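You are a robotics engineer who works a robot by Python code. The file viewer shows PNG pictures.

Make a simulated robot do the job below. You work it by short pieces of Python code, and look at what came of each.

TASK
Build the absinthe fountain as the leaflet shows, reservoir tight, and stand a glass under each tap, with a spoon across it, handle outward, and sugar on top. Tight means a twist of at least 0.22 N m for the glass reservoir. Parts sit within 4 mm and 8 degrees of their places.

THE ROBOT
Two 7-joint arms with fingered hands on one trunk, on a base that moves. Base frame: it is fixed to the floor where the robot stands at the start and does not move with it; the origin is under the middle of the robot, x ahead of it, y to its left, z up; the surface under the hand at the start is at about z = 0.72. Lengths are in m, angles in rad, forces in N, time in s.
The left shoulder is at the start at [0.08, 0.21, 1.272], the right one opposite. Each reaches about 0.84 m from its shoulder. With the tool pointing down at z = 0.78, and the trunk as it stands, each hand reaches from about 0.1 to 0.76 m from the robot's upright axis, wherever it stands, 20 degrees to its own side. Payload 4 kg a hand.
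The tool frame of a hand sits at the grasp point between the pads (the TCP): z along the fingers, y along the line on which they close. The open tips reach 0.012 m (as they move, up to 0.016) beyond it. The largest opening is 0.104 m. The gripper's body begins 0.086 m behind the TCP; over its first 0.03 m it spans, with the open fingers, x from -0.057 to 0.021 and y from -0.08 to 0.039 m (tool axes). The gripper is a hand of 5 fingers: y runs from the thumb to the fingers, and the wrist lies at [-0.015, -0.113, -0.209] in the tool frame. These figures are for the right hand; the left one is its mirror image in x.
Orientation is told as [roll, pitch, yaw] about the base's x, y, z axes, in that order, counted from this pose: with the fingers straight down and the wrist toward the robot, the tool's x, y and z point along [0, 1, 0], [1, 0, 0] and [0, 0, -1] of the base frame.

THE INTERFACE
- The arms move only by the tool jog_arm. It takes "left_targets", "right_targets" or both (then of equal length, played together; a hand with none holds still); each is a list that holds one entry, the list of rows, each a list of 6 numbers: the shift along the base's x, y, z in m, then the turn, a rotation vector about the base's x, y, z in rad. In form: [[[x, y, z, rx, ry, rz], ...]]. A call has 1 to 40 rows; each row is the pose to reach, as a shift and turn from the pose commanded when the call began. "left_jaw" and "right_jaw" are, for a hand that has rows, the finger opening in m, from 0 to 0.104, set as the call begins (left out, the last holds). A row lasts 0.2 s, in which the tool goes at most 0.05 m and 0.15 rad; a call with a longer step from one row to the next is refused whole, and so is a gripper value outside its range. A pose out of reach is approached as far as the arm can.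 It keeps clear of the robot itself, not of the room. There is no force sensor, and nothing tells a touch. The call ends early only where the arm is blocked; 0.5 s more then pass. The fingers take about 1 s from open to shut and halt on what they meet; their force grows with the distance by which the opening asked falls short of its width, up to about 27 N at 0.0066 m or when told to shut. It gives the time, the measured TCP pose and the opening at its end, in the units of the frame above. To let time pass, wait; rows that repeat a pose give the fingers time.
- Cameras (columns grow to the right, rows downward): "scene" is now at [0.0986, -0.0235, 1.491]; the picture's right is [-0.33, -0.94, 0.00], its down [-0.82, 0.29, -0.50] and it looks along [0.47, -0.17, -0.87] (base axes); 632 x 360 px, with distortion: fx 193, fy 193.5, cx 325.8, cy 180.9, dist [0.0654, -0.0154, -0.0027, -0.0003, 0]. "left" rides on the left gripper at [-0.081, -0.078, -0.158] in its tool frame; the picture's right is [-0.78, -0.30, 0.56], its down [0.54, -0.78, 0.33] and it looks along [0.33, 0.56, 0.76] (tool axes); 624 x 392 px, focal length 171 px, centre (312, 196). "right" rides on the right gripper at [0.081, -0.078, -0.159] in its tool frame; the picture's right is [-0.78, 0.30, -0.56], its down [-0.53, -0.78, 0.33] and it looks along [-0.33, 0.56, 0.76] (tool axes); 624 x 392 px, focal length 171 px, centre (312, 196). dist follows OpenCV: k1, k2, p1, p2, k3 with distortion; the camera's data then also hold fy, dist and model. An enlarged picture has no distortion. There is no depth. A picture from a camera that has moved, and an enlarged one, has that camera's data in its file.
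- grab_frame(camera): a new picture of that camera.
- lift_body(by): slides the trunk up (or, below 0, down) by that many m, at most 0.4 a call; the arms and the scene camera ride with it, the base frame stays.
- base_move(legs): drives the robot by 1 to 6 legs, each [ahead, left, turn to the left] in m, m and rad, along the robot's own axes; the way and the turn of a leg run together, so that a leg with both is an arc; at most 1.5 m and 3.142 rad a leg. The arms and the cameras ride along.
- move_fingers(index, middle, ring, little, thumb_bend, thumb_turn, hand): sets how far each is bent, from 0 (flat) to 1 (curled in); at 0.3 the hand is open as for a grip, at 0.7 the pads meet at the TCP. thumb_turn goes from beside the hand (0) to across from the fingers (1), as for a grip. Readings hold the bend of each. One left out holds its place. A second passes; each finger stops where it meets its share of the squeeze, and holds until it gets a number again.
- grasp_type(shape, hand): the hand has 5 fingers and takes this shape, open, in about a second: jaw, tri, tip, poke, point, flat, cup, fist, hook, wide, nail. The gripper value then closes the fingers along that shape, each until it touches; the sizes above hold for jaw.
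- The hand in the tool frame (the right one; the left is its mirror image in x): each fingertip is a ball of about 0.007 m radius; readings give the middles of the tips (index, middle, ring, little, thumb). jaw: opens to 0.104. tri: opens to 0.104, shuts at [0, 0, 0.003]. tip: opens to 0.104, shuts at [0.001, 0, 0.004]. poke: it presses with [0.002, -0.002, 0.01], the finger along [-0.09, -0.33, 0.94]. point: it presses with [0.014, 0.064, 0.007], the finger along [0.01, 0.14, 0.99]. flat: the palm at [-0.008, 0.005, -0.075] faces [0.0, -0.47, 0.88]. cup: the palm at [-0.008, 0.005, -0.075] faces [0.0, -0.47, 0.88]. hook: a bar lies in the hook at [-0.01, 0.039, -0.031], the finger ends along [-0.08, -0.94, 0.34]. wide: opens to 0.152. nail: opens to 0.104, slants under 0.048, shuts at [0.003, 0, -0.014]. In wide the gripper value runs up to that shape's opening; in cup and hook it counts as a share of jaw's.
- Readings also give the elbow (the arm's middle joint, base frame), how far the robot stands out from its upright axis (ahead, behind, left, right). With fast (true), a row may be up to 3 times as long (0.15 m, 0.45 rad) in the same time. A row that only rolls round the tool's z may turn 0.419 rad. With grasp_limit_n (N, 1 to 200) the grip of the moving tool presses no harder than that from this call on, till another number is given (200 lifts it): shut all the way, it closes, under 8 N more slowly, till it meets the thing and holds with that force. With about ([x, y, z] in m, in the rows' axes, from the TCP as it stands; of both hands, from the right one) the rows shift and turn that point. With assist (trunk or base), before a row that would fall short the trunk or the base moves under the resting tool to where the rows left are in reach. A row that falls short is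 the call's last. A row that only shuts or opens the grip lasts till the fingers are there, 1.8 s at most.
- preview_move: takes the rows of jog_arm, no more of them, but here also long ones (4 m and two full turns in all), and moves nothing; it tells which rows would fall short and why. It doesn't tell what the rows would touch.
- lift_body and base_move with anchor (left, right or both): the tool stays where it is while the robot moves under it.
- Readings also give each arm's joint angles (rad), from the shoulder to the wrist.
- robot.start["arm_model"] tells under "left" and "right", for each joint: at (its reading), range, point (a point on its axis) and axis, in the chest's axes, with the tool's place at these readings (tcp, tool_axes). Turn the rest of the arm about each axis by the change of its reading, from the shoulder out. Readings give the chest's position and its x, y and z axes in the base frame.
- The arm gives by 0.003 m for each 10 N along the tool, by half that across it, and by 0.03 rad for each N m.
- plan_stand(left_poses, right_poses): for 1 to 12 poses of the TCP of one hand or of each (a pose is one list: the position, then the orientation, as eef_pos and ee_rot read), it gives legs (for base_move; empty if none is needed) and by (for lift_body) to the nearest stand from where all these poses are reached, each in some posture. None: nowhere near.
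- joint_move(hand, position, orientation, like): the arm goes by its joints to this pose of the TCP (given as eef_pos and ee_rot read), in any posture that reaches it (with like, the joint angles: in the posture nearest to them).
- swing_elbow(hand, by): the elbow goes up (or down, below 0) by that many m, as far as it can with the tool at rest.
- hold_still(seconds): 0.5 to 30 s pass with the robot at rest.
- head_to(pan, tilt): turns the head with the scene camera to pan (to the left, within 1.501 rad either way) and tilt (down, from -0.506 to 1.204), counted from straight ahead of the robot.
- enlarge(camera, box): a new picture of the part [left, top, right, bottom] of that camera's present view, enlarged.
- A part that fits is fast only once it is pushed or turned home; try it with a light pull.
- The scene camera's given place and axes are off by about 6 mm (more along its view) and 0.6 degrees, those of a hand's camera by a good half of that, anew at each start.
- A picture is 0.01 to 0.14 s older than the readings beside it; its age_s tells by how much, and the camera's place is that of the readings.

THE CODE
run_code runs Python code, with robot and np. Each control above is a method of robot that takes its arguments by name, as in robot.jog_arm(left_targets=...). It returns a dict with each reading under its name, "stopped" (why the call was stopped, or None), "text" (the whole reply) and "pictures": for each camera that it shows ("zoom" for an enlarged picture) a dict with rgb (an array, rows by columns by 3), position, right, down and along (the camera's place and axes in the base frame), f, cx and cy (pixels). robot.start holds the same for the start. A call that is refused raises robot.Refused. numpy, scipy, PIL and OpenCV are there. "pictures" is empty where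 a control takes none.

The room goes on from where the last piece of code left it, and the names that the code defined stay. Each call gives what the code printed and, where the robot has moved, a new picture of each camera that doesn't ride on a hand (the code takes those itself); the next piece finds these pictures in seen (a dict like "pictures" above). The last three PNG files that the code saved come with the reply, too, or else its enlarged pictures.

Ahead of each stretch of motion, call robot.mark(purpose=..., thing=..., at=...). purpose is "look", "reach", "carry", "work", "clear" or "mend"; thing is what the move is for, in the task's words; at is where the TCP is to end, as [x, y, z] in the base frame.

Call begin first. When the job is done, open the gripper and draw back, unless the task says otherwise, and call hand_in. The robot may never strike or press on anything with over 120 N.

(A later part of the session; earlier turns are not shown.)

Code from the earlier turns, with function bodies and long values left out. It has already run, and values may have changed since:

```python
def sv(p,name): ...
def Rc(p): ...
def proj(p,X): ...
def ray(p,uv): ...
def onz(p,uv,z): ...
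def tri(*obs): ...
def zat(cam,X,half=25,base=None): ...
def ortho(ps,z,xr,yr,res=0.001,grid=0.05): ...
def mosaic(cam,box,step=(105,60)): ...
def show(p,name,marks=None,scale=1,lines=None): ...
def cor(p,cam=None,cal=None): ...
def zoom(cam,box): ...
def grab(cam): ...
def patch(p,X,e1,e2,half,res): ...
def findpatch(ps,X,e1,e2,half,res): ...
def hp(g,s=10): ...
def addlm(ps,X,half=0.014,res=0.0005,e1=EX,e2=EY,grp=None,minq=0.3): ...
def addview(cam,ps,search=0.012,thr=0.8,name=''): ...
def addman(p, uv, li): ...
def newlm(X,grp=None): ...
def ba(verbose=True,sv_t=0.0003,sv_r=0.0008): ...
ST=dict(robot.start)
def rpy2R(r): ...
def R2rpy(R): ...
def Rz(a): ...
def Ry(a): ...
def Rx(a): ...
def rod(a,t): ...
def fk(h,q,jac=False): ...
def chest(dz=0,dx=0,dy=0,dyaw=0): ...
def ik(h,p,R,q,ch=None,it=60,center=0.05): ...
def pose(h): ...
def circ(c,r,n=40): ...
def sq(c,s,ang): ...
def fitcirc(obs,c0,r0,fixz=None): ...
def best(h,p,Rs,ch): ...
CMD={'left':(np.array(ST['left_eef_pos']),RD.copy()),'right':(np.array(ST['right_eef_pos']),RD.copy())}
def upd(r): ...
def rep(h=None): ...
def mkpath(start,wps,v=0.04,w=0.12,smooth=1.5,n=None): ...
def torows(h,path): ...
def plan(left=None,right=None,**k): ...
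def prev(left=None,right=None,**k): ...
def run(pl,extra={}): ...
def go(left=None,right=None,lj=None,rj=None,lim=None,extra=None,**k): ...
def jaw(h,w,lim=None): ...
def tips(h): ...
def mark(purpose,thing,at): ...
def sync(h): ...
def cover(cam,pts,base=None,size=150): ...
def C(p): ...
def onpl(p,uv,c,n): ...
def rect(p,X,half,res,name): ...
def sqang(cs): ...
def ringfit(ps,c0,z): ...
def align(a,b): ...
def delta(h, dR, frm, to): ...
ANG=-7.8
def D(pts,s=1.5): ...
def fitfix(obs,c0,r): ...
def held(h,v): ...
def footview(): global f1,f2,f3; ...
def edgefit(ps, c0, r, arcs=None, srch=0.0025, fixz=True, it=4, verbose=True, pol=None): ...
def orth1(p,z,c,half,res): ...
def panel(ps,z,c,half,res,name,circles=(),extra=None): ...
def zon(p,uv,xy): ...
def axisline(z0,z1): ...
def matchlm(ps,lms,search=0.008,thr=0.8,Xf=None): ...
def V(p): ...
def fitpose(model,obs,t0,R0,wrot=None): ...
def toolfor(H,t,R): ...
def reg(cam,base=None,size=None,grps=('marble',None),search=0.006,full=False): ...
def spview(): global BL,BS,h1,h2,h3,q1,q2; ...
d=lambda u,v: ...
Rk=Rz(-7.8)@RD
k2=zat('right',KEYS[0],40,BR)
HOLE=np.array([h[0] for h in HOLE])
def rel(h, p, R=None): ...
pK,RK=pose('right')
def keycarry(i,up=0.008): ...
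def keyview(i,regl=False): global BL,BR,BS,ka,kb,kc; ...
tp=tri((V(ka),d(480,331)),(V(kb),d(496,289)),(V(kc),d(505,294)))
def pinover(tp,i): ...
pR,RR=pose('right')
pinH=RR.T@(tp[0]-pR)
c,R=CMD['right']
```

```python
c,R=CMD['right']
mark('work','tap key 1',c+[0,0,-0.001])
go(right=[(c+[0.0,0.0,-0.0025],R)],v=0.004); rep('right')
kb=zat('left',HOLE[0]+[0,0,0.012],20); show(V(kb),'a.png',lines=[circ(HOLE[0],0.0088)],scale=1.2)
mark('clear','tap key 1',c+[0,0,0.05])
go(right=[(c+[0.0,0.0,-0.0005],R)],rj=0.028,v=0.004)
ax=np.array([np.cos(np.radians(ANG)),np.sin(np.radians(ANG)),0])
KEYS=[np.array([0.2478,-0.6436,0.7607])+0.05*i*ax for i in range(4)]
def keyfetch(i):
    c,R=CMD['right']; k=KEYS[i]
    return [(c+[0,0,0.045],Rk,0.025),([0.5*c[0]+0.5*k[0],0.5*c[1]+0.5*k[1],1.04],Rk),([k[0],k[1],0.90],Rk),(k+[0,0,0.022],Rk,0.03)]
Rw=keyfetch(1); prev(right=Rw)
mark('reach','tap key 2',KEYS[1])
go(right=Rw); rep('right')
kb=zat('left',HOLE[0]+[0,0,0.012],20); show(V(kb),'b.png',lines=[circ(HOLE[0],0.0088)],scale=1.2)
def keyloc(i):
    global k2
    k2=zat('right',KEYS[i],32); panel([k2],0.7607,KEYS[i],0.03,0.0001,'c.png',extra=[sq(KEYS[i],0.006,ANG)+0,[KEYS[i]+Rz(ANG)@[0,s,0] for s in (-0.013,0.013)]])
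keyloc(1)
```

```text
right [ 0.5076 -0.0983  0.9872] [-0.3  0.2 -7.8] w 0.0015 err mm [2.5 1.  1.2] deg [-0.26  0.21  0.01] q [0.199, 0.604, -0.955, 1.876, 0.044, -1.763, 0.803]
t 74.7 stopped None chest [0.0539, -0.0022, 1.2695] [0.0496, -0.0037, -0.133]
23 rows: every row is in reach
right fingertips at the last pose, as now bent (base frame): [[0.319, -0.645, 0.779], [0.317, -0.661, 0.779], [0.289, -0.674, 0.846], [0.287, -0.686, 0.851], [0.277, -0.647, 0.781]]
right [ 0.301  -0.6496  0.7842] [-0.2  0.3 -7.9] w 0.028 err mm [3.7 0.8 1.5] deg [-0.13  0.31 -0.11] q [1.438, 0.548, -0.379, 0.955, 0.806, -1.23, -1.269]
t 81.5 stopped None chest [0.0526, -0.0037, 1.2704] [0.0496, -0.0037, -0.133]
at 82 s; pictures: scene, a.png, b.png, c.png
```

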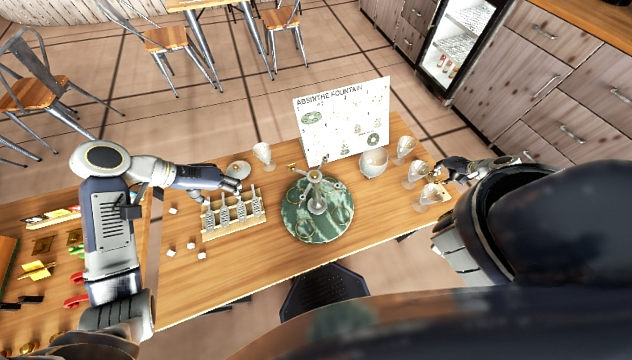

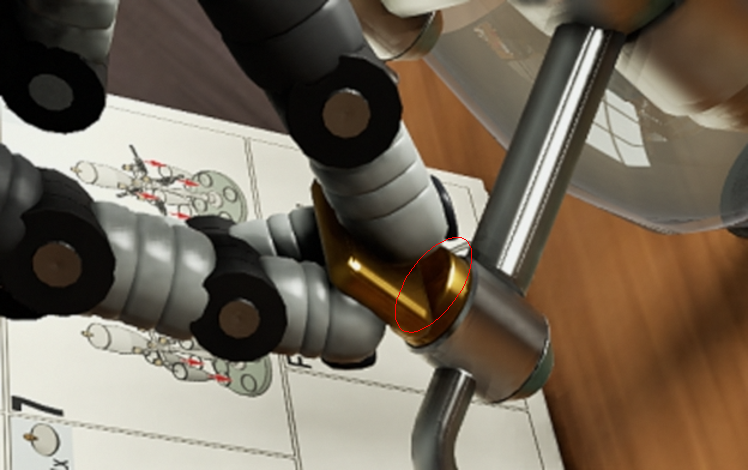

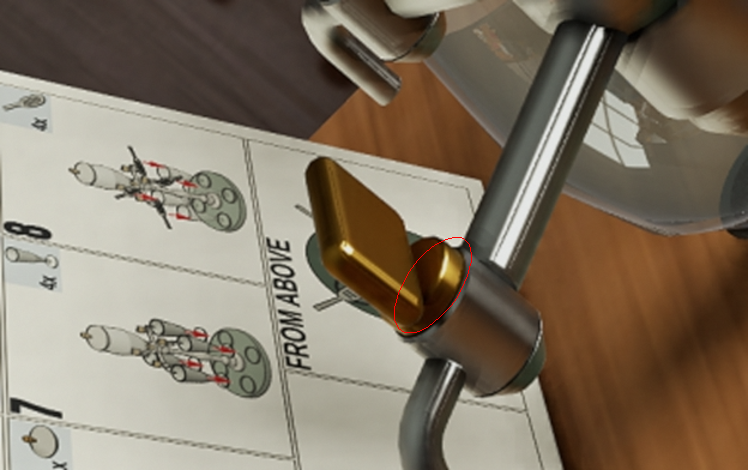

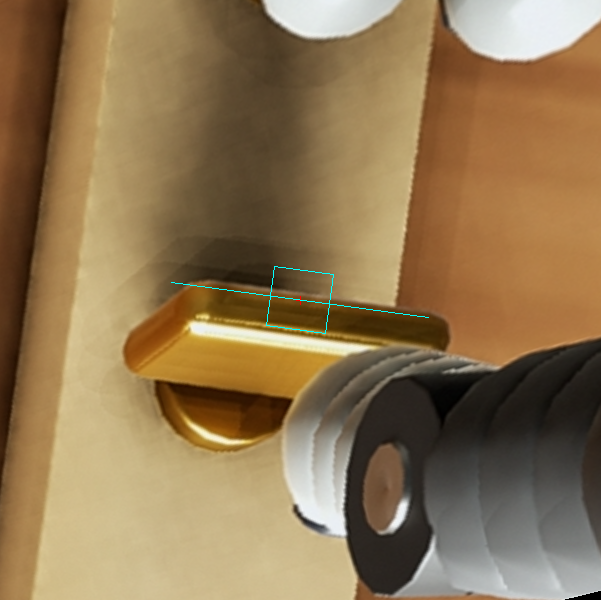

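```python
def keypick(k,i,n):
    global pK,RK,pinH
    g=np.array([k[0]-0.001,k[1],0.7555])
    mark('reach','tap key %d'%n,g)
    go(right=[(g,Rk)],v=0.012); rep('right')
    jaw('right',0.0,lim=12); pK,RK=pose('right'); print(ST['right_width'],ST['right_fingertips'])
    pinH=RK.T@(np.array([k[0],k[1],0.7265])-pK)+[-0.001,-0.002,0]; print(pinH)
    k3=zat('right',g,32); show(k3,'g.png')
    if not 0.0005<ST['right_width']<0.007: print('CHECK GRIP'); return False
    c,R=CMD['right']
    Rw=[(c+[0,0,0.022],Rk,0.012)]+keycarry(i); pl=prev(right=Rw)
    mark('carry','tap key %d'%n,Rw[-1][0])
    go(right=Rw); rep('right'); return True
if keypick([0.2953,-0.6522],3,2): keyview(3)
```

```text
right [ 0.2969 -0.6508  0.7571] [-0.1  0.3 -7.9] w 0.028 err mm [2.6 1.4 1.6] deg [-0.02  0.29 -0.11] q [1.428, 0.553, -0.367, 0.857, 0.829, -1.169, -1.34]
t 82.7 stopped None chest [0.0527, -0.0037, 1.2704] [0.0496, -0.0037, -0.133]
0.0031 [[0.009, 0.0047, 0.004], [-0.0094, 0.0069, 0.0027], [-0.0245, -0.0067, -0.0575], [-0.037, -0.0076, -0.0634], [0.0, -0.0101, 0.0017]]
[-0.0027 -0.0034  0.0306]
22 rows: every row is in reach
right fingertips at the last pose, as now bent (base frame): [[0.501, -0.196, 1.008], [0.501, -0.215, 1.009], [0.485, -0.229, 1.069], [0.482, -0.239, 1.076], [0.485, -0.203, 1.01]]
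right [ 0.4941 -0.2064  1.0101] [-0.1  0.2 -7.9] w 0.0016 err mm [ 0.2 -1.3 -1.4] deg [-0.08  0.24 -0.11] q [0.525, 0.545, -0.88, 2.032, 0.173, -1.772, 0.494]
t 89.5 stopped None chest [0.0531, -0.0022, 1.2689] [0.0496, -0.0037, -0.133]
pin by hand [ 0.4903 -0.2086  0.9795] hole [ 0.4902 -0.2073  0.9729]
at 90 s; pictures: scene, a.png, b.png, c.png
```

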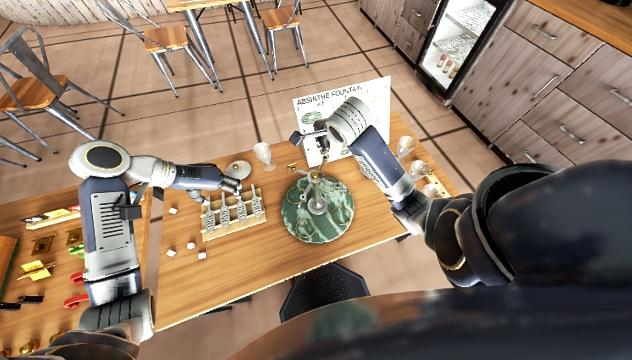

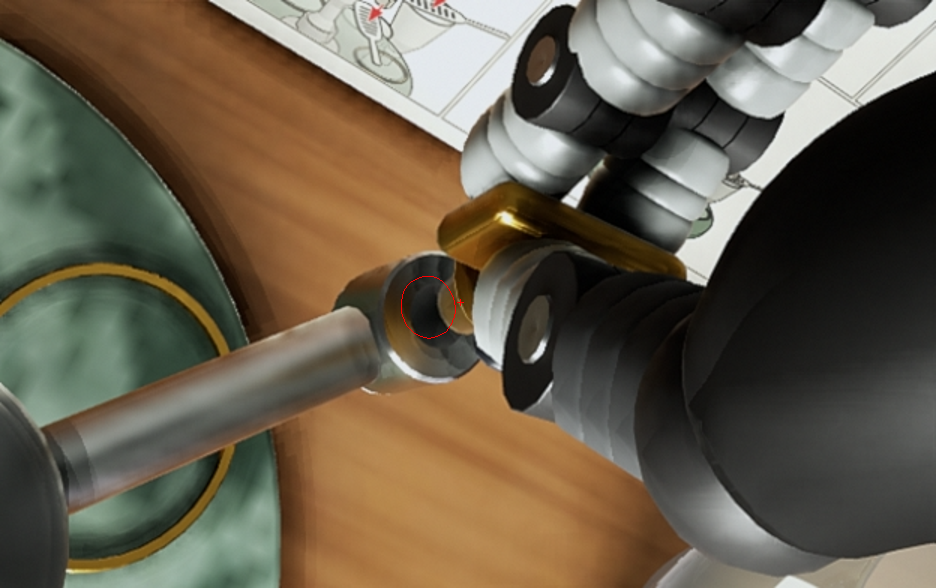

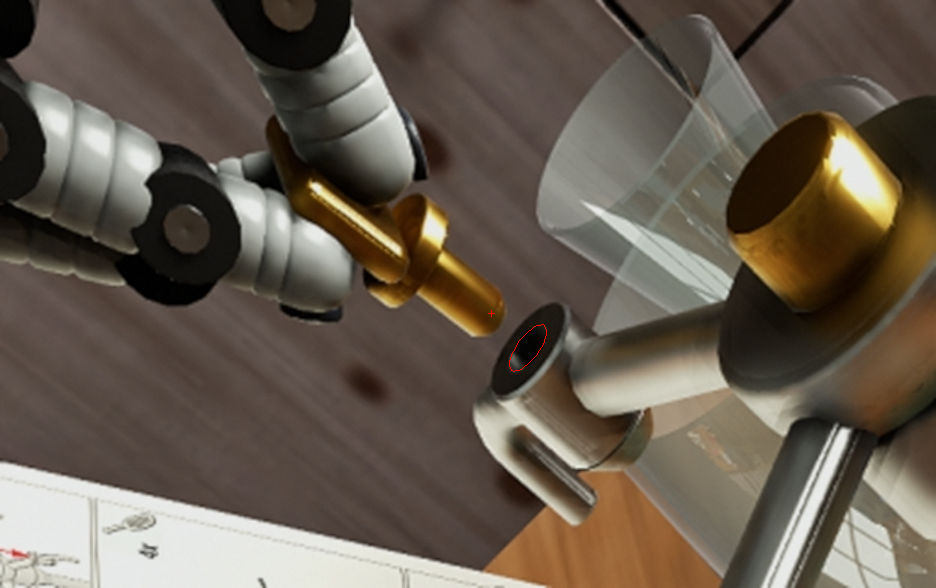

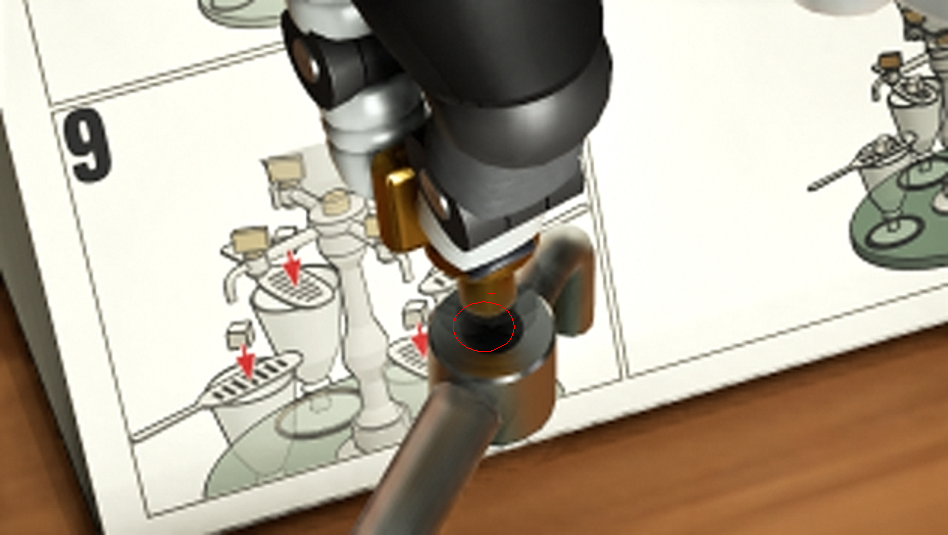

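```python
def keyfix(i,pin,hole,down=0.0015):
    global pinH
    P=[V(kb),V(kc)]
    tp=tri(*[(p,d(*uv)) for p,uv in zip(P,pin)]); hl=tri(*[(p,d(*uv)) for p,uv in zip(P,hole)]); print(tp,hl,'off mm',(tp[0]-hl[0])*1000)
    HOLE[i][:2]=hl[0][:2]; pR,RR=pose('right'); pinH=RR.T@(tp[0]-pR)
    return hl[0]+[0,0,down]-tp[0]
e=keyfix(3,[(489,316),(487,294)],[(530,350),(491,327)])
c,R=CMD['right']; lag=pose('right')[0]-c; print(e,lag)
go(right=[(c+e+[0,-0.0005,-0.0005],R)],v=0.003); rep('right')
keyview(3)
```

```text
(array([ 0.4906, -0.208 ,  0.9796]), [0.0001, 0.0001]) (array([ 0.4903, -0.2084,  0.972 ]), [0.0001, 0.0001]) off mm [0.2803 0.4553 7.628 ]
[-0.0003 -0.0005 -0.0061] [ 0.0002 -0.0013 -0.0014]
right [ 0.4953 -0.2056  1.0064] [-0.1  0.2 -7.9] w 0.0013 err mm [1.7 0.4 1.6] deg [-0.08  0.24 -0.11] q [0.536, 0.525, -0.887, 2.026, 0.161, -1.752, 0.487]
t 90.7 stopped None chest [0.0531, -0.0022, 1.2689] [0.0496, -0.0037, -0.133]
pin by hand [ 0.4918 -0.2072  0.9759] hole [ 0.4903 -0.2084  0.9729]
at 91 s; pictures: scene, a.png, b.png, c.png
```

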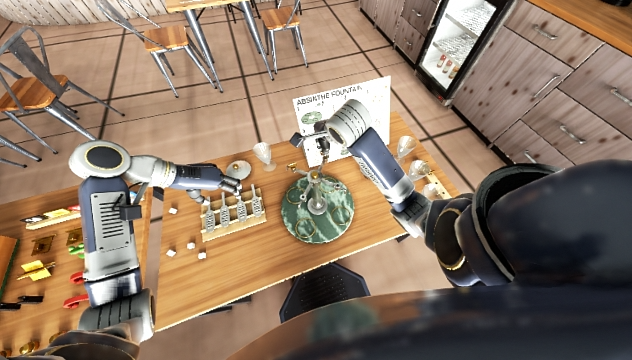

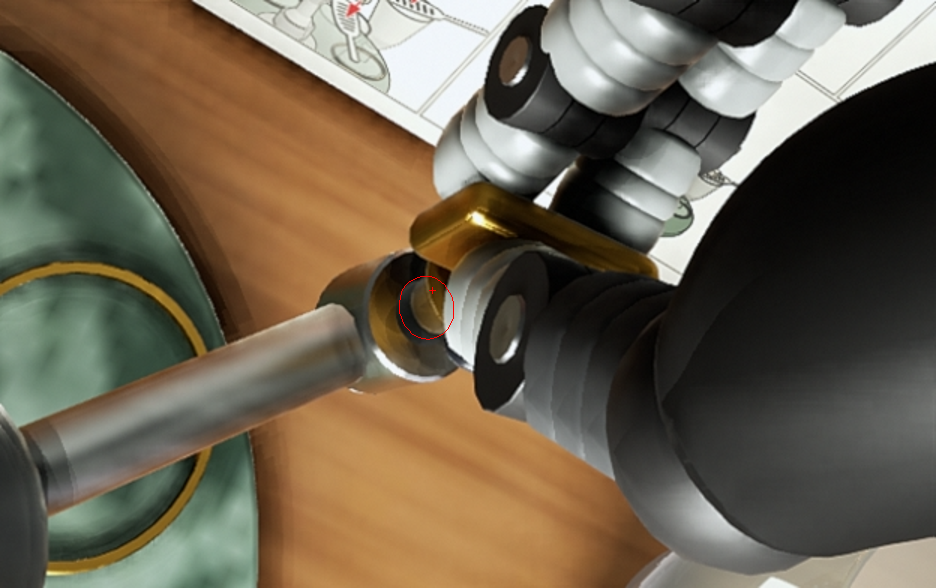

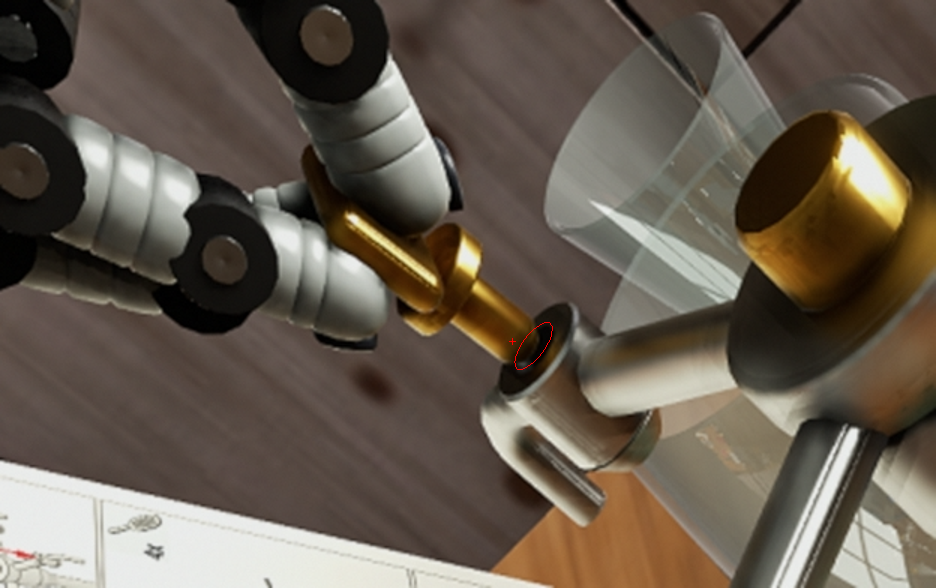

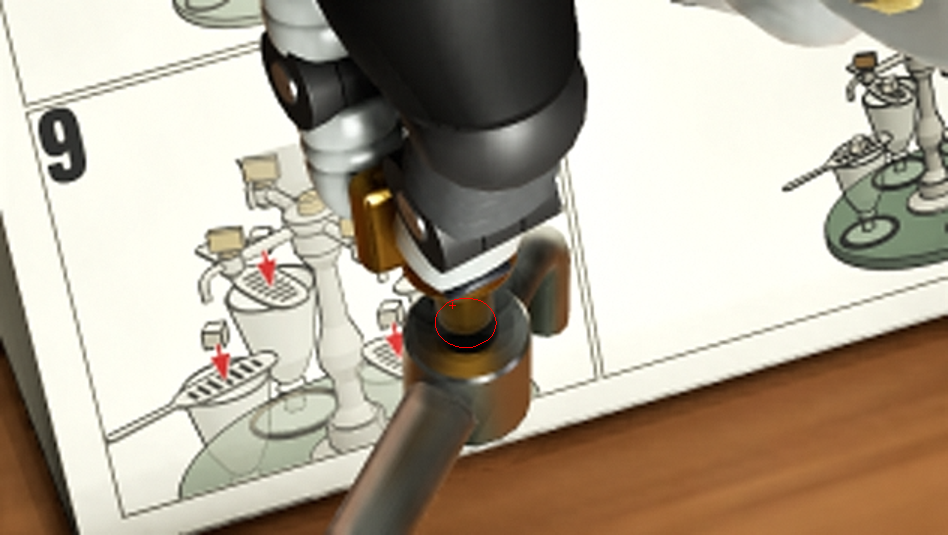

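```python
e=keyfix(3,[(515,345),(464,314)],[(537,349),(466,327)],down=0.0)
c,R=CMD['right']; exy=np.array([e[0],e[1],0])
go(right=[(c+exy*1.1,R),(c+exy*1.1+[0,0,e[2]-0.003],R)],v=0.002); rep('right')
keyview(3)
```

```text
(array([ 0.4915, -0.2086,  0.9745]), [0.0007, 0.0007]) (array([ 0.4902, -0.2084,  0.9722]), [0.0001, 0.0001]) off mm [ 1.341  -0.1777  2.2903]
right [ 0.4933 -0.2057  0.9999] [-0.1  0.3 -7.8] w 0.001 err mm [1.2 0.1 0.3] deg [-0.07  0.36 -0.05] q [0.546, 0.503, -0.897, 2.028, 0.147, -1.737, 0.476]
t 92.0 stopped None chest [0.0531, -0.0021, 1.2689] [0.0496, -0.0037, -0.133]
pin by hand [ 0.4895 -0.2087  0.968 ] hole [ 0.4902 -0.2084  0.9729]
at 92 s; pictures: scene, a.png, b.png, c.png
```

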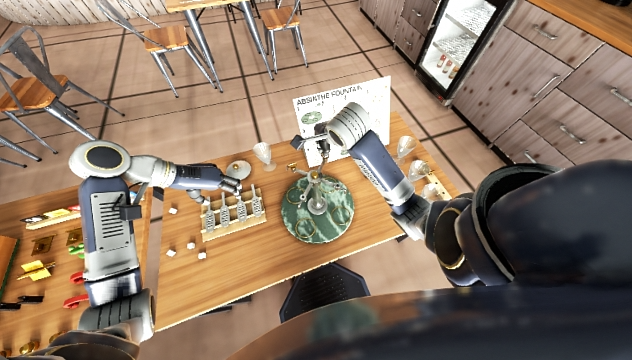

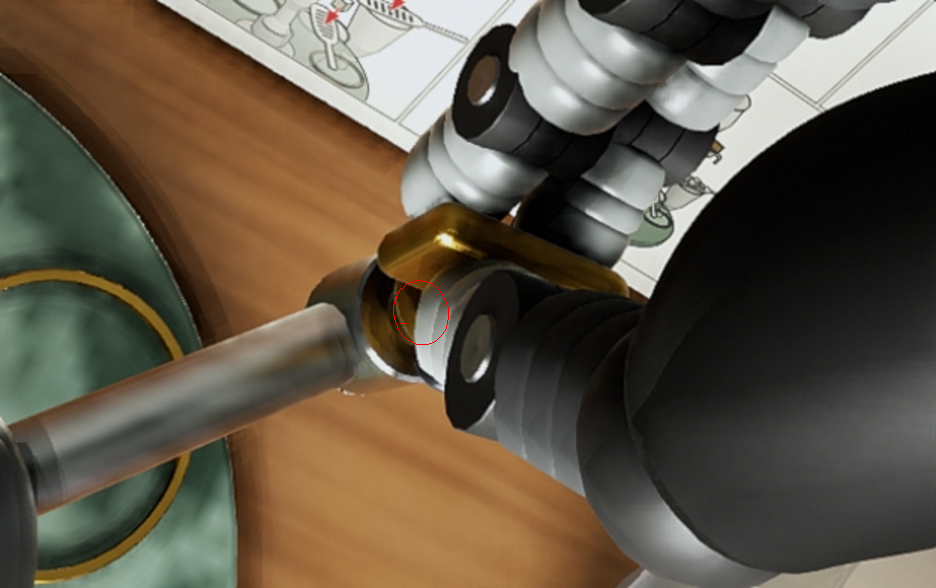

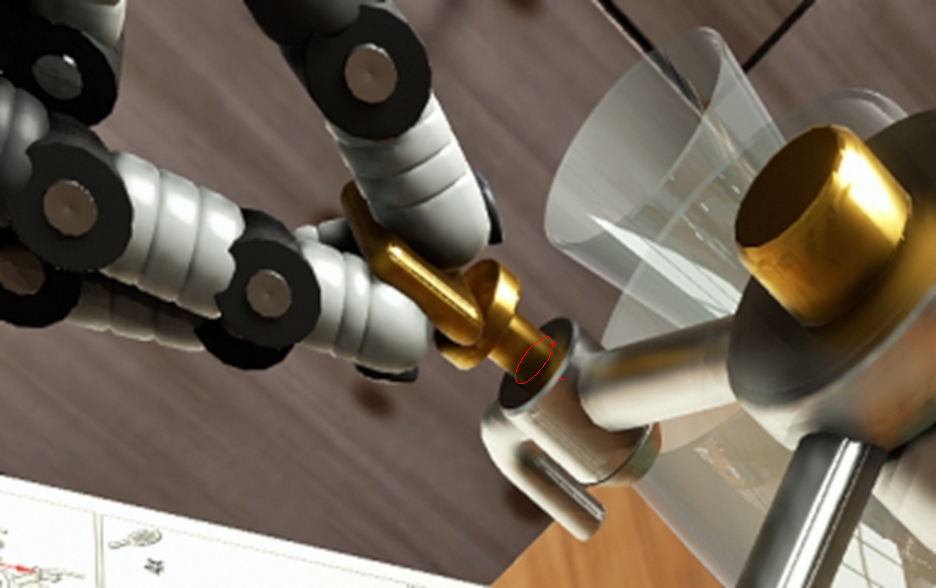

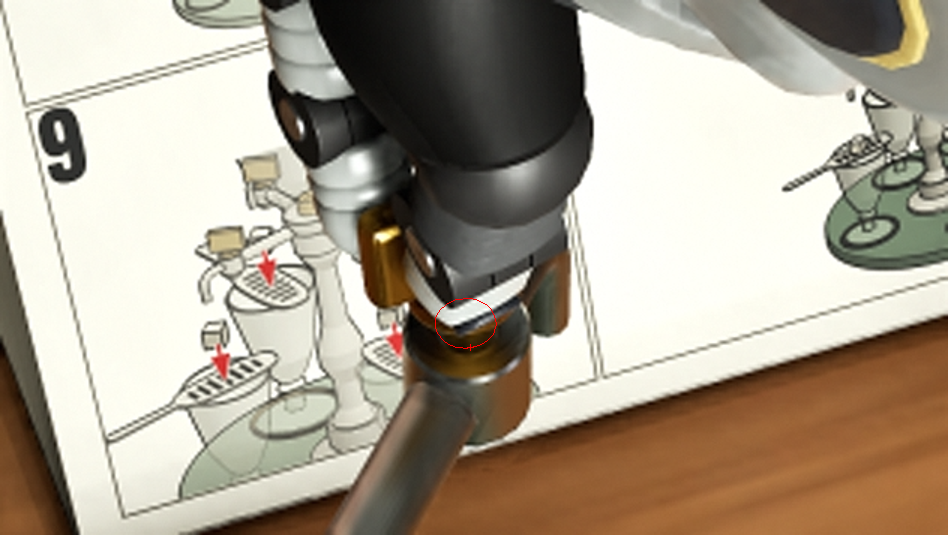

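```python
def keydone(i,down,n,nxt):
    c,R=CMD['right']
    go(right=[(c+[0,0,-down],R)],v=0.004); rep('right')
    kb=zat('left',HOLE[i]+[0,0,0.012],20); show(V(kb),'a.png',lines=[circ(HOLE[i],0.0088)],scale=1.2)
    mark('clear','tap key %d'%n,c+[0,0,0.05])
    jaw('right',0.028)
    if nxt is not None:
        Rw=keyfetch(nxt); prev(right=Rw)
        mark('reach','tap key %d'%(n+1),KEYS[nxt])
        go(right=Rw); rep('right')
        kb=zat('left',HOLE[i]+[0,0,0.012],20); show(V(kb),'b.png',lines=[circ(HOLE[i],0.0088)],scale=1.2)
        keyloc(nxt)
keydone(3,0.0095,2,2)
```

```text
right [ 0.4924 -0.2055  0.9919] [-0.1  0.3 -7.9] w 0.001 err mm [0.3 0.3 1.8] deg [-0.01  0.35 -0.11] q [0.562, 0.469, -0.909, 2.023, 0.126, -1.707, 0.463]
t 93.3 stopped None chest [0.0531, -0.0021, 1.2689] [0.0496, -0.0037, -0.133]
21 rows: every row is in reach
right fingertips at the last pose, as now bent (base frame): [[0.37, -0.652, 0.779], [0.368, -0.669, 0.779], [0.338, -0.681, 0.84], [0.334, -0.691, 0.847], [0.326, -0.654, 0.781]]
right [ 0.3469 -0.6553  0.7842] [-0.2  0.2 -7.8] w 0.0272 err mm [0.  1.9 1.5] deg [-0.14  0.25 -0.05] q [1.328, 0.618, -0.4, 0.855, 0.827, -1.143, -1.201]
t 100.4 stopped None chest [0.0531, -0.0055, 1.27] [0.0496, -0.0037, -0.133]
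at 100 s; pictures: scene, a.png, b.png, c.png
```

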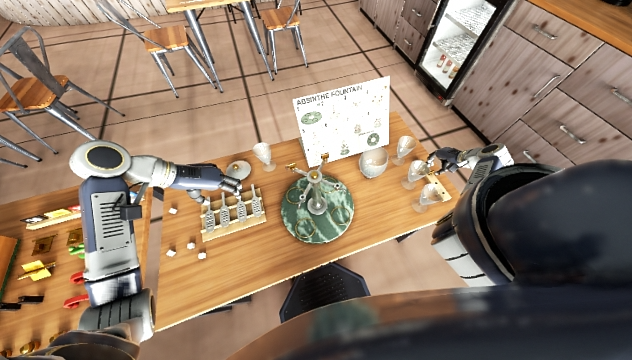

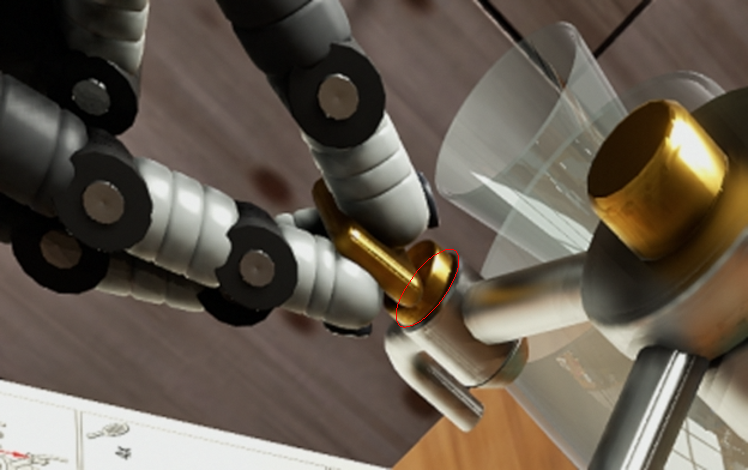

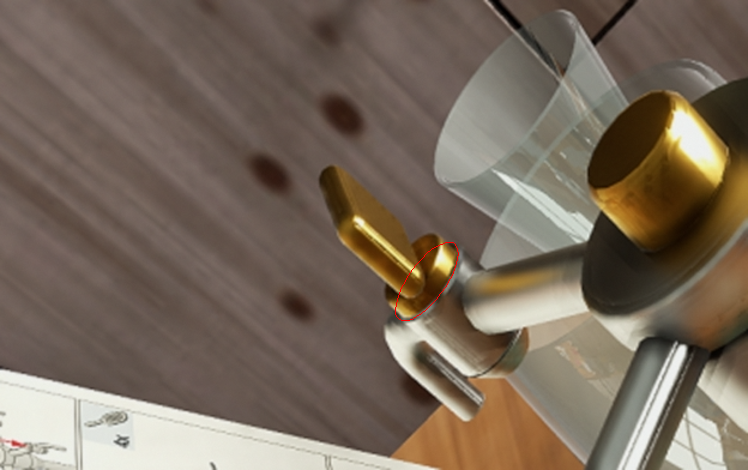

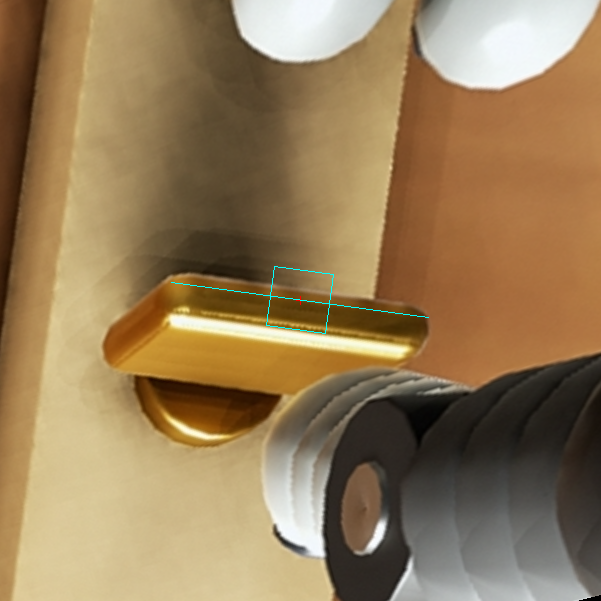

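```python
pinH=np.array([-0.002,-0.003,0.030])
for i in (1,2): prev(right=keycarry(i)+[(HOLE[i]+[0,0,0.017],Rk)])
for i in (1,2):
    q=np.array(ST['right_joint angles'])
    for p,R in mkpath(CMD['right'],keycarry(i)): q,e,m,P=ik('right',p,R,q,it=15)
    print(q,e,m,P[3],P[5])
```

```text
23 rows: every row is in reach
right fingertips at the last pose, as now bent (base frame): [[0.417, -0.08, 0.987], [0.414, -0.097, 0.987], [0.384, -0.109, 1.046], [0.381, -0.12, 1.053], [0.373, -0.082, 0.988]]
20 rows: every row is in reach
right fingertips at the last pose, as now bent (base frame): [[0.404, -0.19, 0.987], [0.402, -0.206, 0.987], [0.372, -0.219, 1.046], [0.369, -0.229, 1.053], [0.36, -0.192, 0.988]]
[ 0.3067  1.5188 -1.7854  2.2067  0.7955 -1.661   1.9316] 8.11926743678261e-09 0.3461580900070522 [ 0.3632 -0.3704  1.2586] [ 0.2822 -0.0834  1.2201]
[ 1.0132  0.6629 -1.5634  2.4045  0.2569 -1.8429  0.873 ] 2.959818547283695e-08 0.16114060686951914 [ 0.1579 -0.4004  1.0334] [ 0.2699 -0.193   1.22  ]
at 100 s; pictures: scene
```

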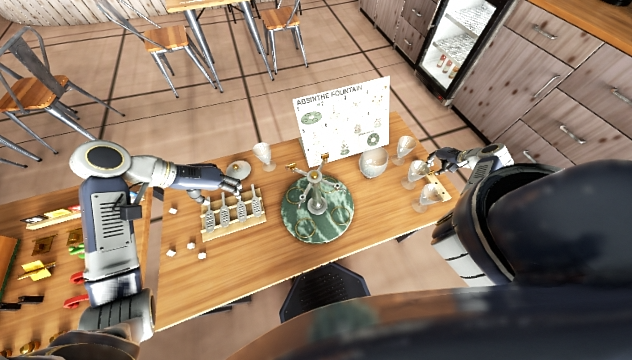

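```python
if keypick([0.3456,-0.6569],1,3): keyview(1)
```

```text
right [ 0.3456 -0.6563  0.7563] [-0.2  0.2 -7.8] w 0.0272 err mm [1.  0.6 0.8] deg [-0.14  0.25 -0.05] q [1.326, 0.625, -0.428, 0.757, 0.876, -1.07, -1.262]
t 101.5 stopped None chest [0.0531, -0.0055, 1.2696] [0.0496, -0.0037, -0.133]
0.0025 [[0.0091, 0.0054, 0.0045], [-0.0092, 0.0073, 0.0025], [-0.0251, -0.0069, -0.0567], [-0.0362, -0.0089, -0.0635], [-0.0001, -0.0103, 0.0022]]
[-0.0015 -0.0023  0.0293]
24 rows: every row is in reach
right fingertips at the last pose, as now bent (base frame): [[0.403, -0.076, 1.007], [0.403, -0.094, 1.008], [0.387, -0.108, 1.068], [0.383, -0.118, 1.074], [0.387, -0.083, 1.009]]
right [ 0.3967 -0.0827  1.0095] [ 0.   0.2 -7.7] w 0.002 err mm [ 0.7  1.6 -0.6] deg [0.02 0.17 0.07] q [0.356, 1.199, -1.63, 2.218, 0.581, -1.873, 1.681]
t 108.8 stopped None chest [0.0528, -0.0024, 1.268] [0.0496, -0.0037, -0.133]
pin by hand [ 0.3941 -0.0838  0.9802] hole [ 0.3935 -0.0854  0.9728]
at 109 s; pictures: scene, a.png, b.png, c.png
```

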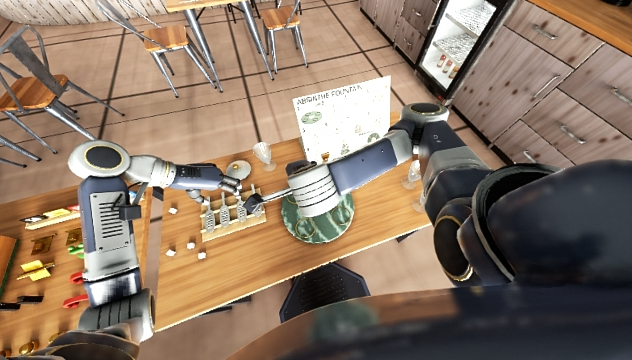

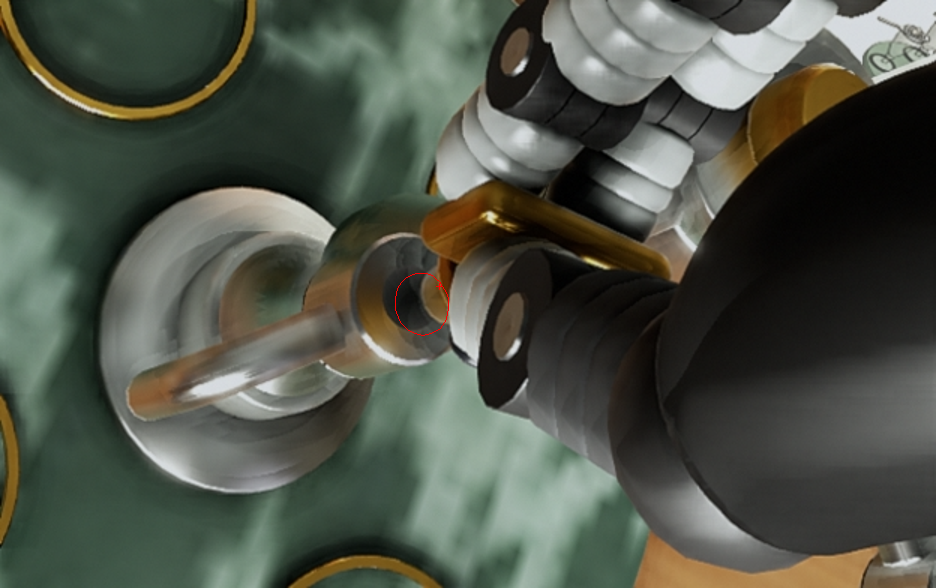

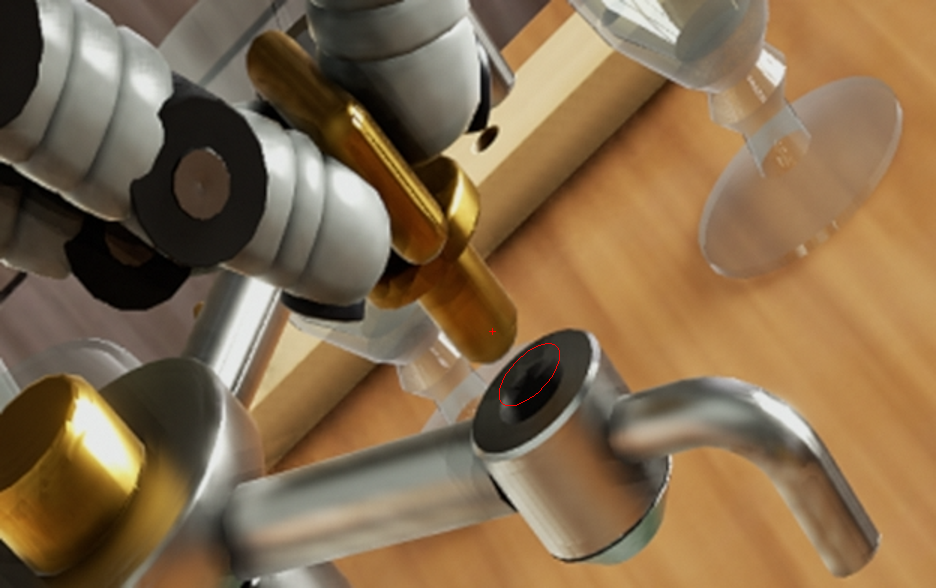

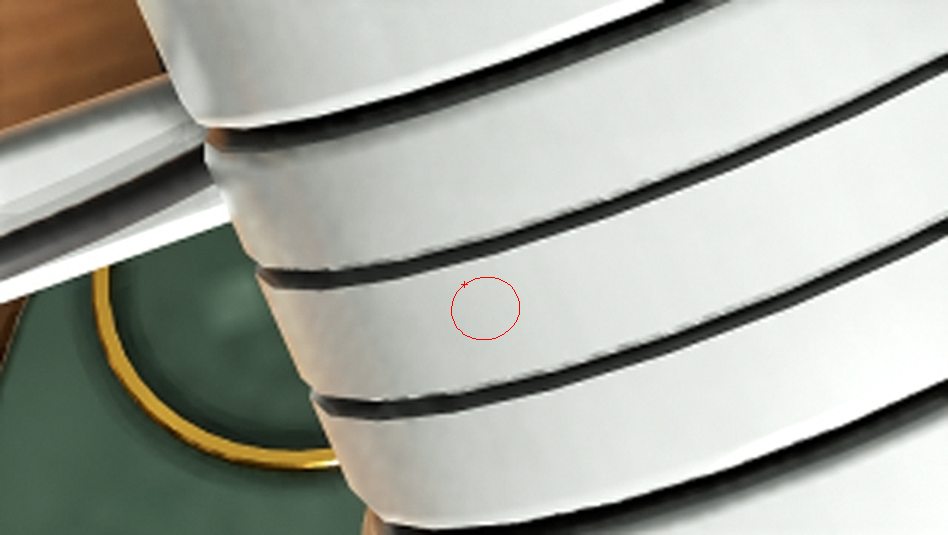

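```python
def keyfix2(i,P,pin,hole,down=0.0015):
    global pinH
    P=[V(p) for p in P]
    tp=tri(*[(p,d(*uv)) for p,uv in zip(P,pin)]); hl=tri(*[(p,d(*uv)) for p,uv in zip(P,hole)]); print(tp,hl,'off mm',(tp[0]-hl[0])*1000)
    return hl[0]+[0,0,down]-tp[0]
e=keyfix2(1,[ka,kb],[(445,295),(492,338)],[(411,298),(531,390)])
c,R=CMD['right']
go(right=[(c+e+[0,0,0],R)],v=0.003); rep('right')
keyview(1)
```

```text
(array([ 0.3942, -0.0858,  0.9786]), [0.0003, 0.0003]) (array([ 0.3942, -0.0841,  0.972 ]), [0.0003, 0.0003]) off mm [-0.0402 -1.746   6.5805]
right [ 0.3968 -0.0822  1.0048] [-0.1  0.1 -7.8] w 0.0021 err mm [ 0.8  0.3 -0.2] deg [-0.05  0.06 -0.05] q [0.349, 1.251, -1.679, 2.208, 0.609, -1.826, 1.74]
t 109.7 stopped None chest [0.0533, -0.0028, 1.2695] [0.0496, -0.0037, -0.133]
pin by hand [ 0.3943 -0.0834  0.9755] hole [ 0.3935 -0.0854  0.9728]
at 110 s; pictures: scene, a.png, b.png, c.png
```

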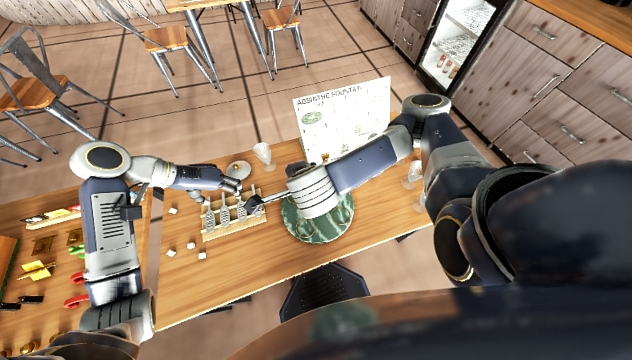

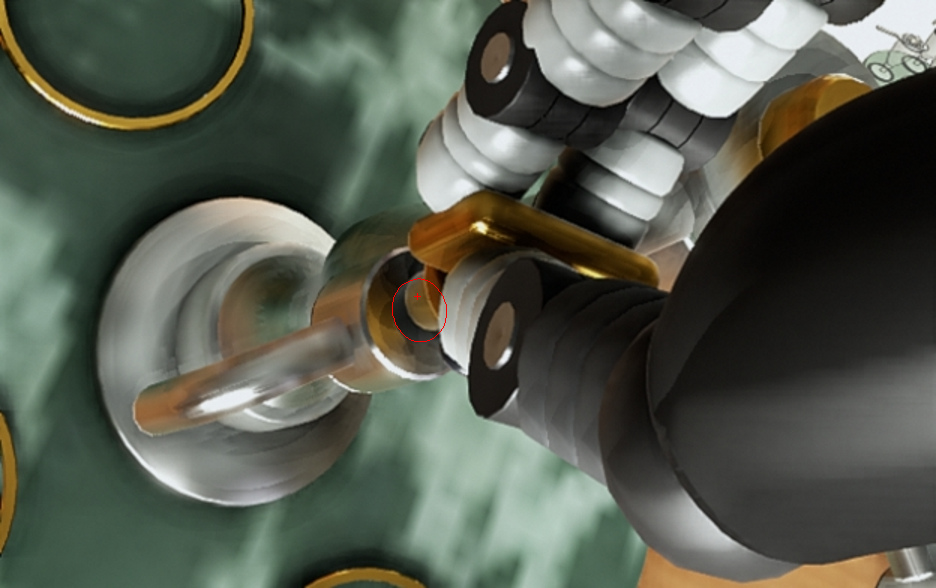

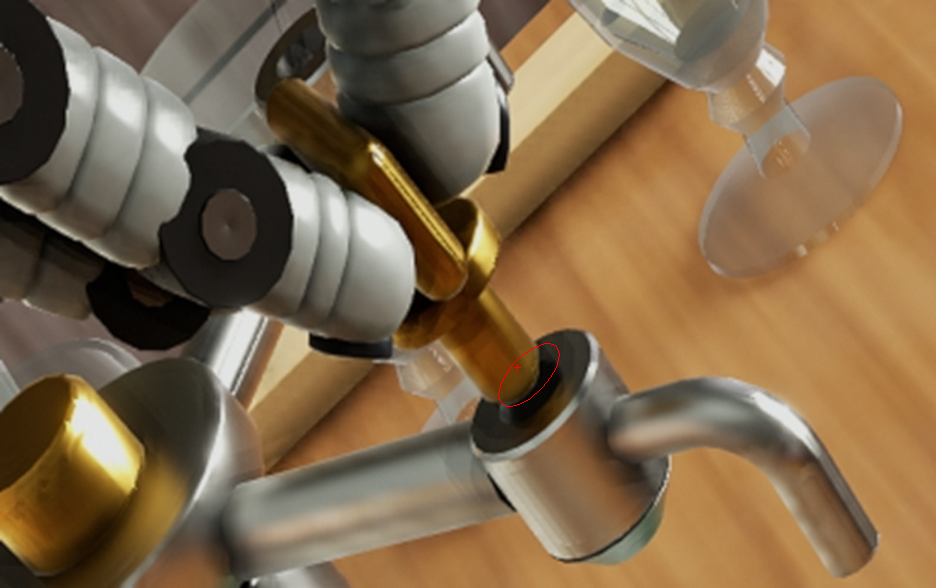

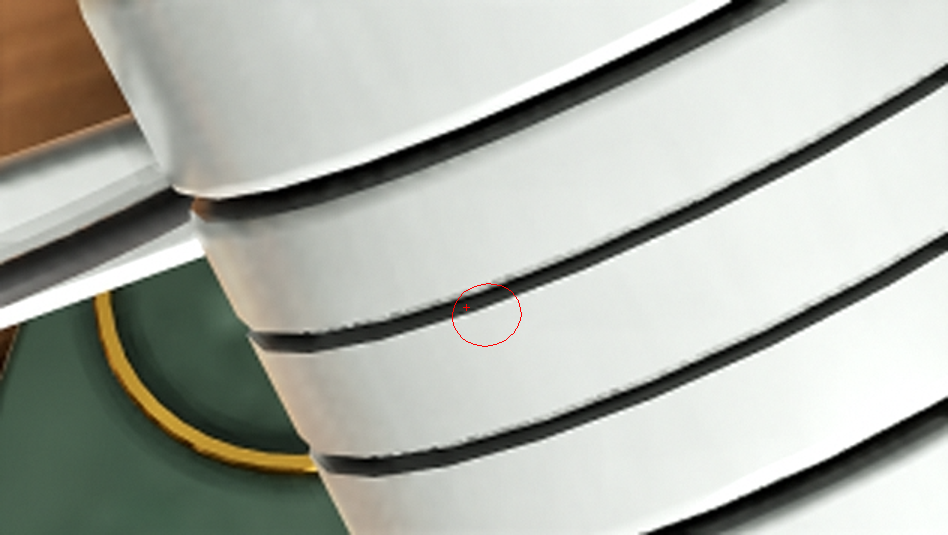

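```python
e=keyfix2(1,[ka,kb],[(429,302),(513,380)],[(421,311),(531,390)],down=0)
c,R=CMD['right']; exy=np.array([e[0],e[1],0])
go(right=[(c+exy*1.1,R),(c+exy*1.1+[0,0,e[2]-0.003],R)],v=0.002); rep('right')
keyview(1)
```

```text
(array([ 0.395 , -0.0864,  0.9732]), [0.0001, 0.0001]) (array([ 0.3941, -0.0866,  0.9708]), [0.0, 0.0]) off mm [0.8969 0.2645 2.4589]
right [ 0.3966 -0.0825  1.0005] [ 0.1  0.1 -7.7] w 0.0021 err mm [1.6 0.3 0.9] deg [0.06 0.05 0.07] q [0.356, 1.241, -1.702, 2.21, 0.588, -1.817, 1.745]
t 110.8 stopped None chest [0.0535, -0.0029, 1.2695] [0.0496, -0.0037, -0.133]
pin by hand [ 0.3941 -0.0836  0.9712] hole [ 0.3935 -0.0854  0.9728]
at 111 s; pictures: scene, a.png, b.png, c.png
```

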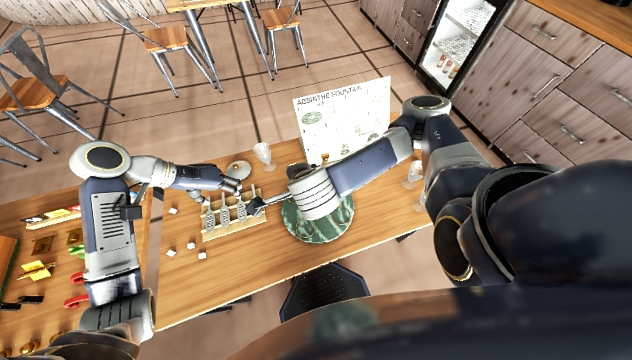

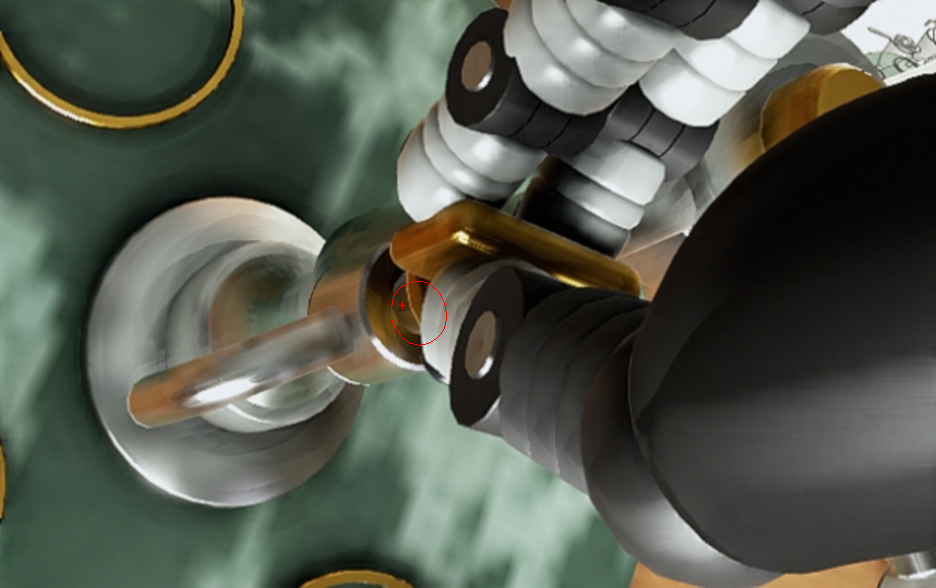

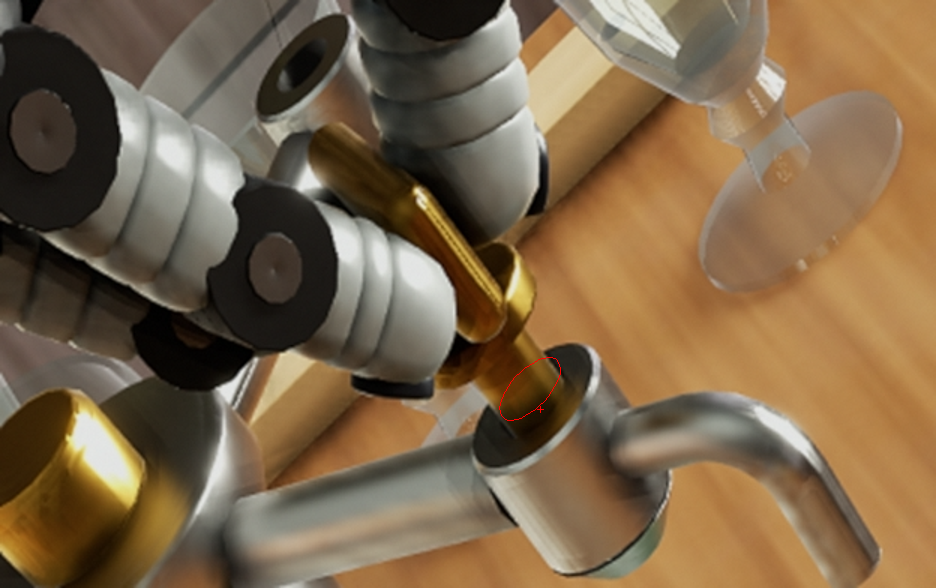

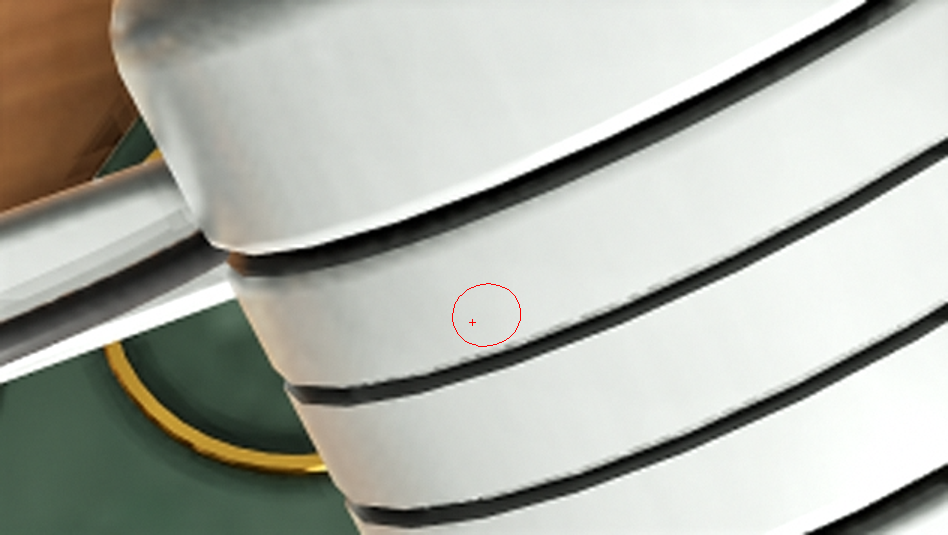

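```python
keydone(1,0.0105,3,3)
```

```text
right [ 0.3957 -0.0836  0.9904] [-0.1  0.1 -7.7] w 0.0012 err mm [ 0.7 -0.8  1.3] deg [-0.05  0.06  0.07] q [0.365, 1.222, -1.74, 2.201, 0.553, -1.796, 1.752]
t 112.1 stopped None chest [0.0533, -0.0028, 1.2696] [0.0496, -0.0037, -0.133]
23 rows: every row is in reach
right fingertips at the last pose, as now bent (base frame): [[0.42, -0.658, 0.779], [0.417, -0.674, 0.779], [0.388, -0.688, 0.839], [0.385, -0.699, 0.846], [0.376, -0.662, 0.78]]
right [ 0.3966 -0.6629  0.7847] [ 0.1  0.1 -7.7] w 0.027 err mm [0.2 1.1 2. ] deg [0.06 0.05 0.07] q [1.459, 1.009, -1.573, 0.714, 1.785, -0.714, -1.038]
t 119.4 stopped None chest [0.0519, -0.0045, 1.269] [0.0496, -0.0037, -0.133]
at 119 s; pictures: scene, a.png, b.png, c.png
```

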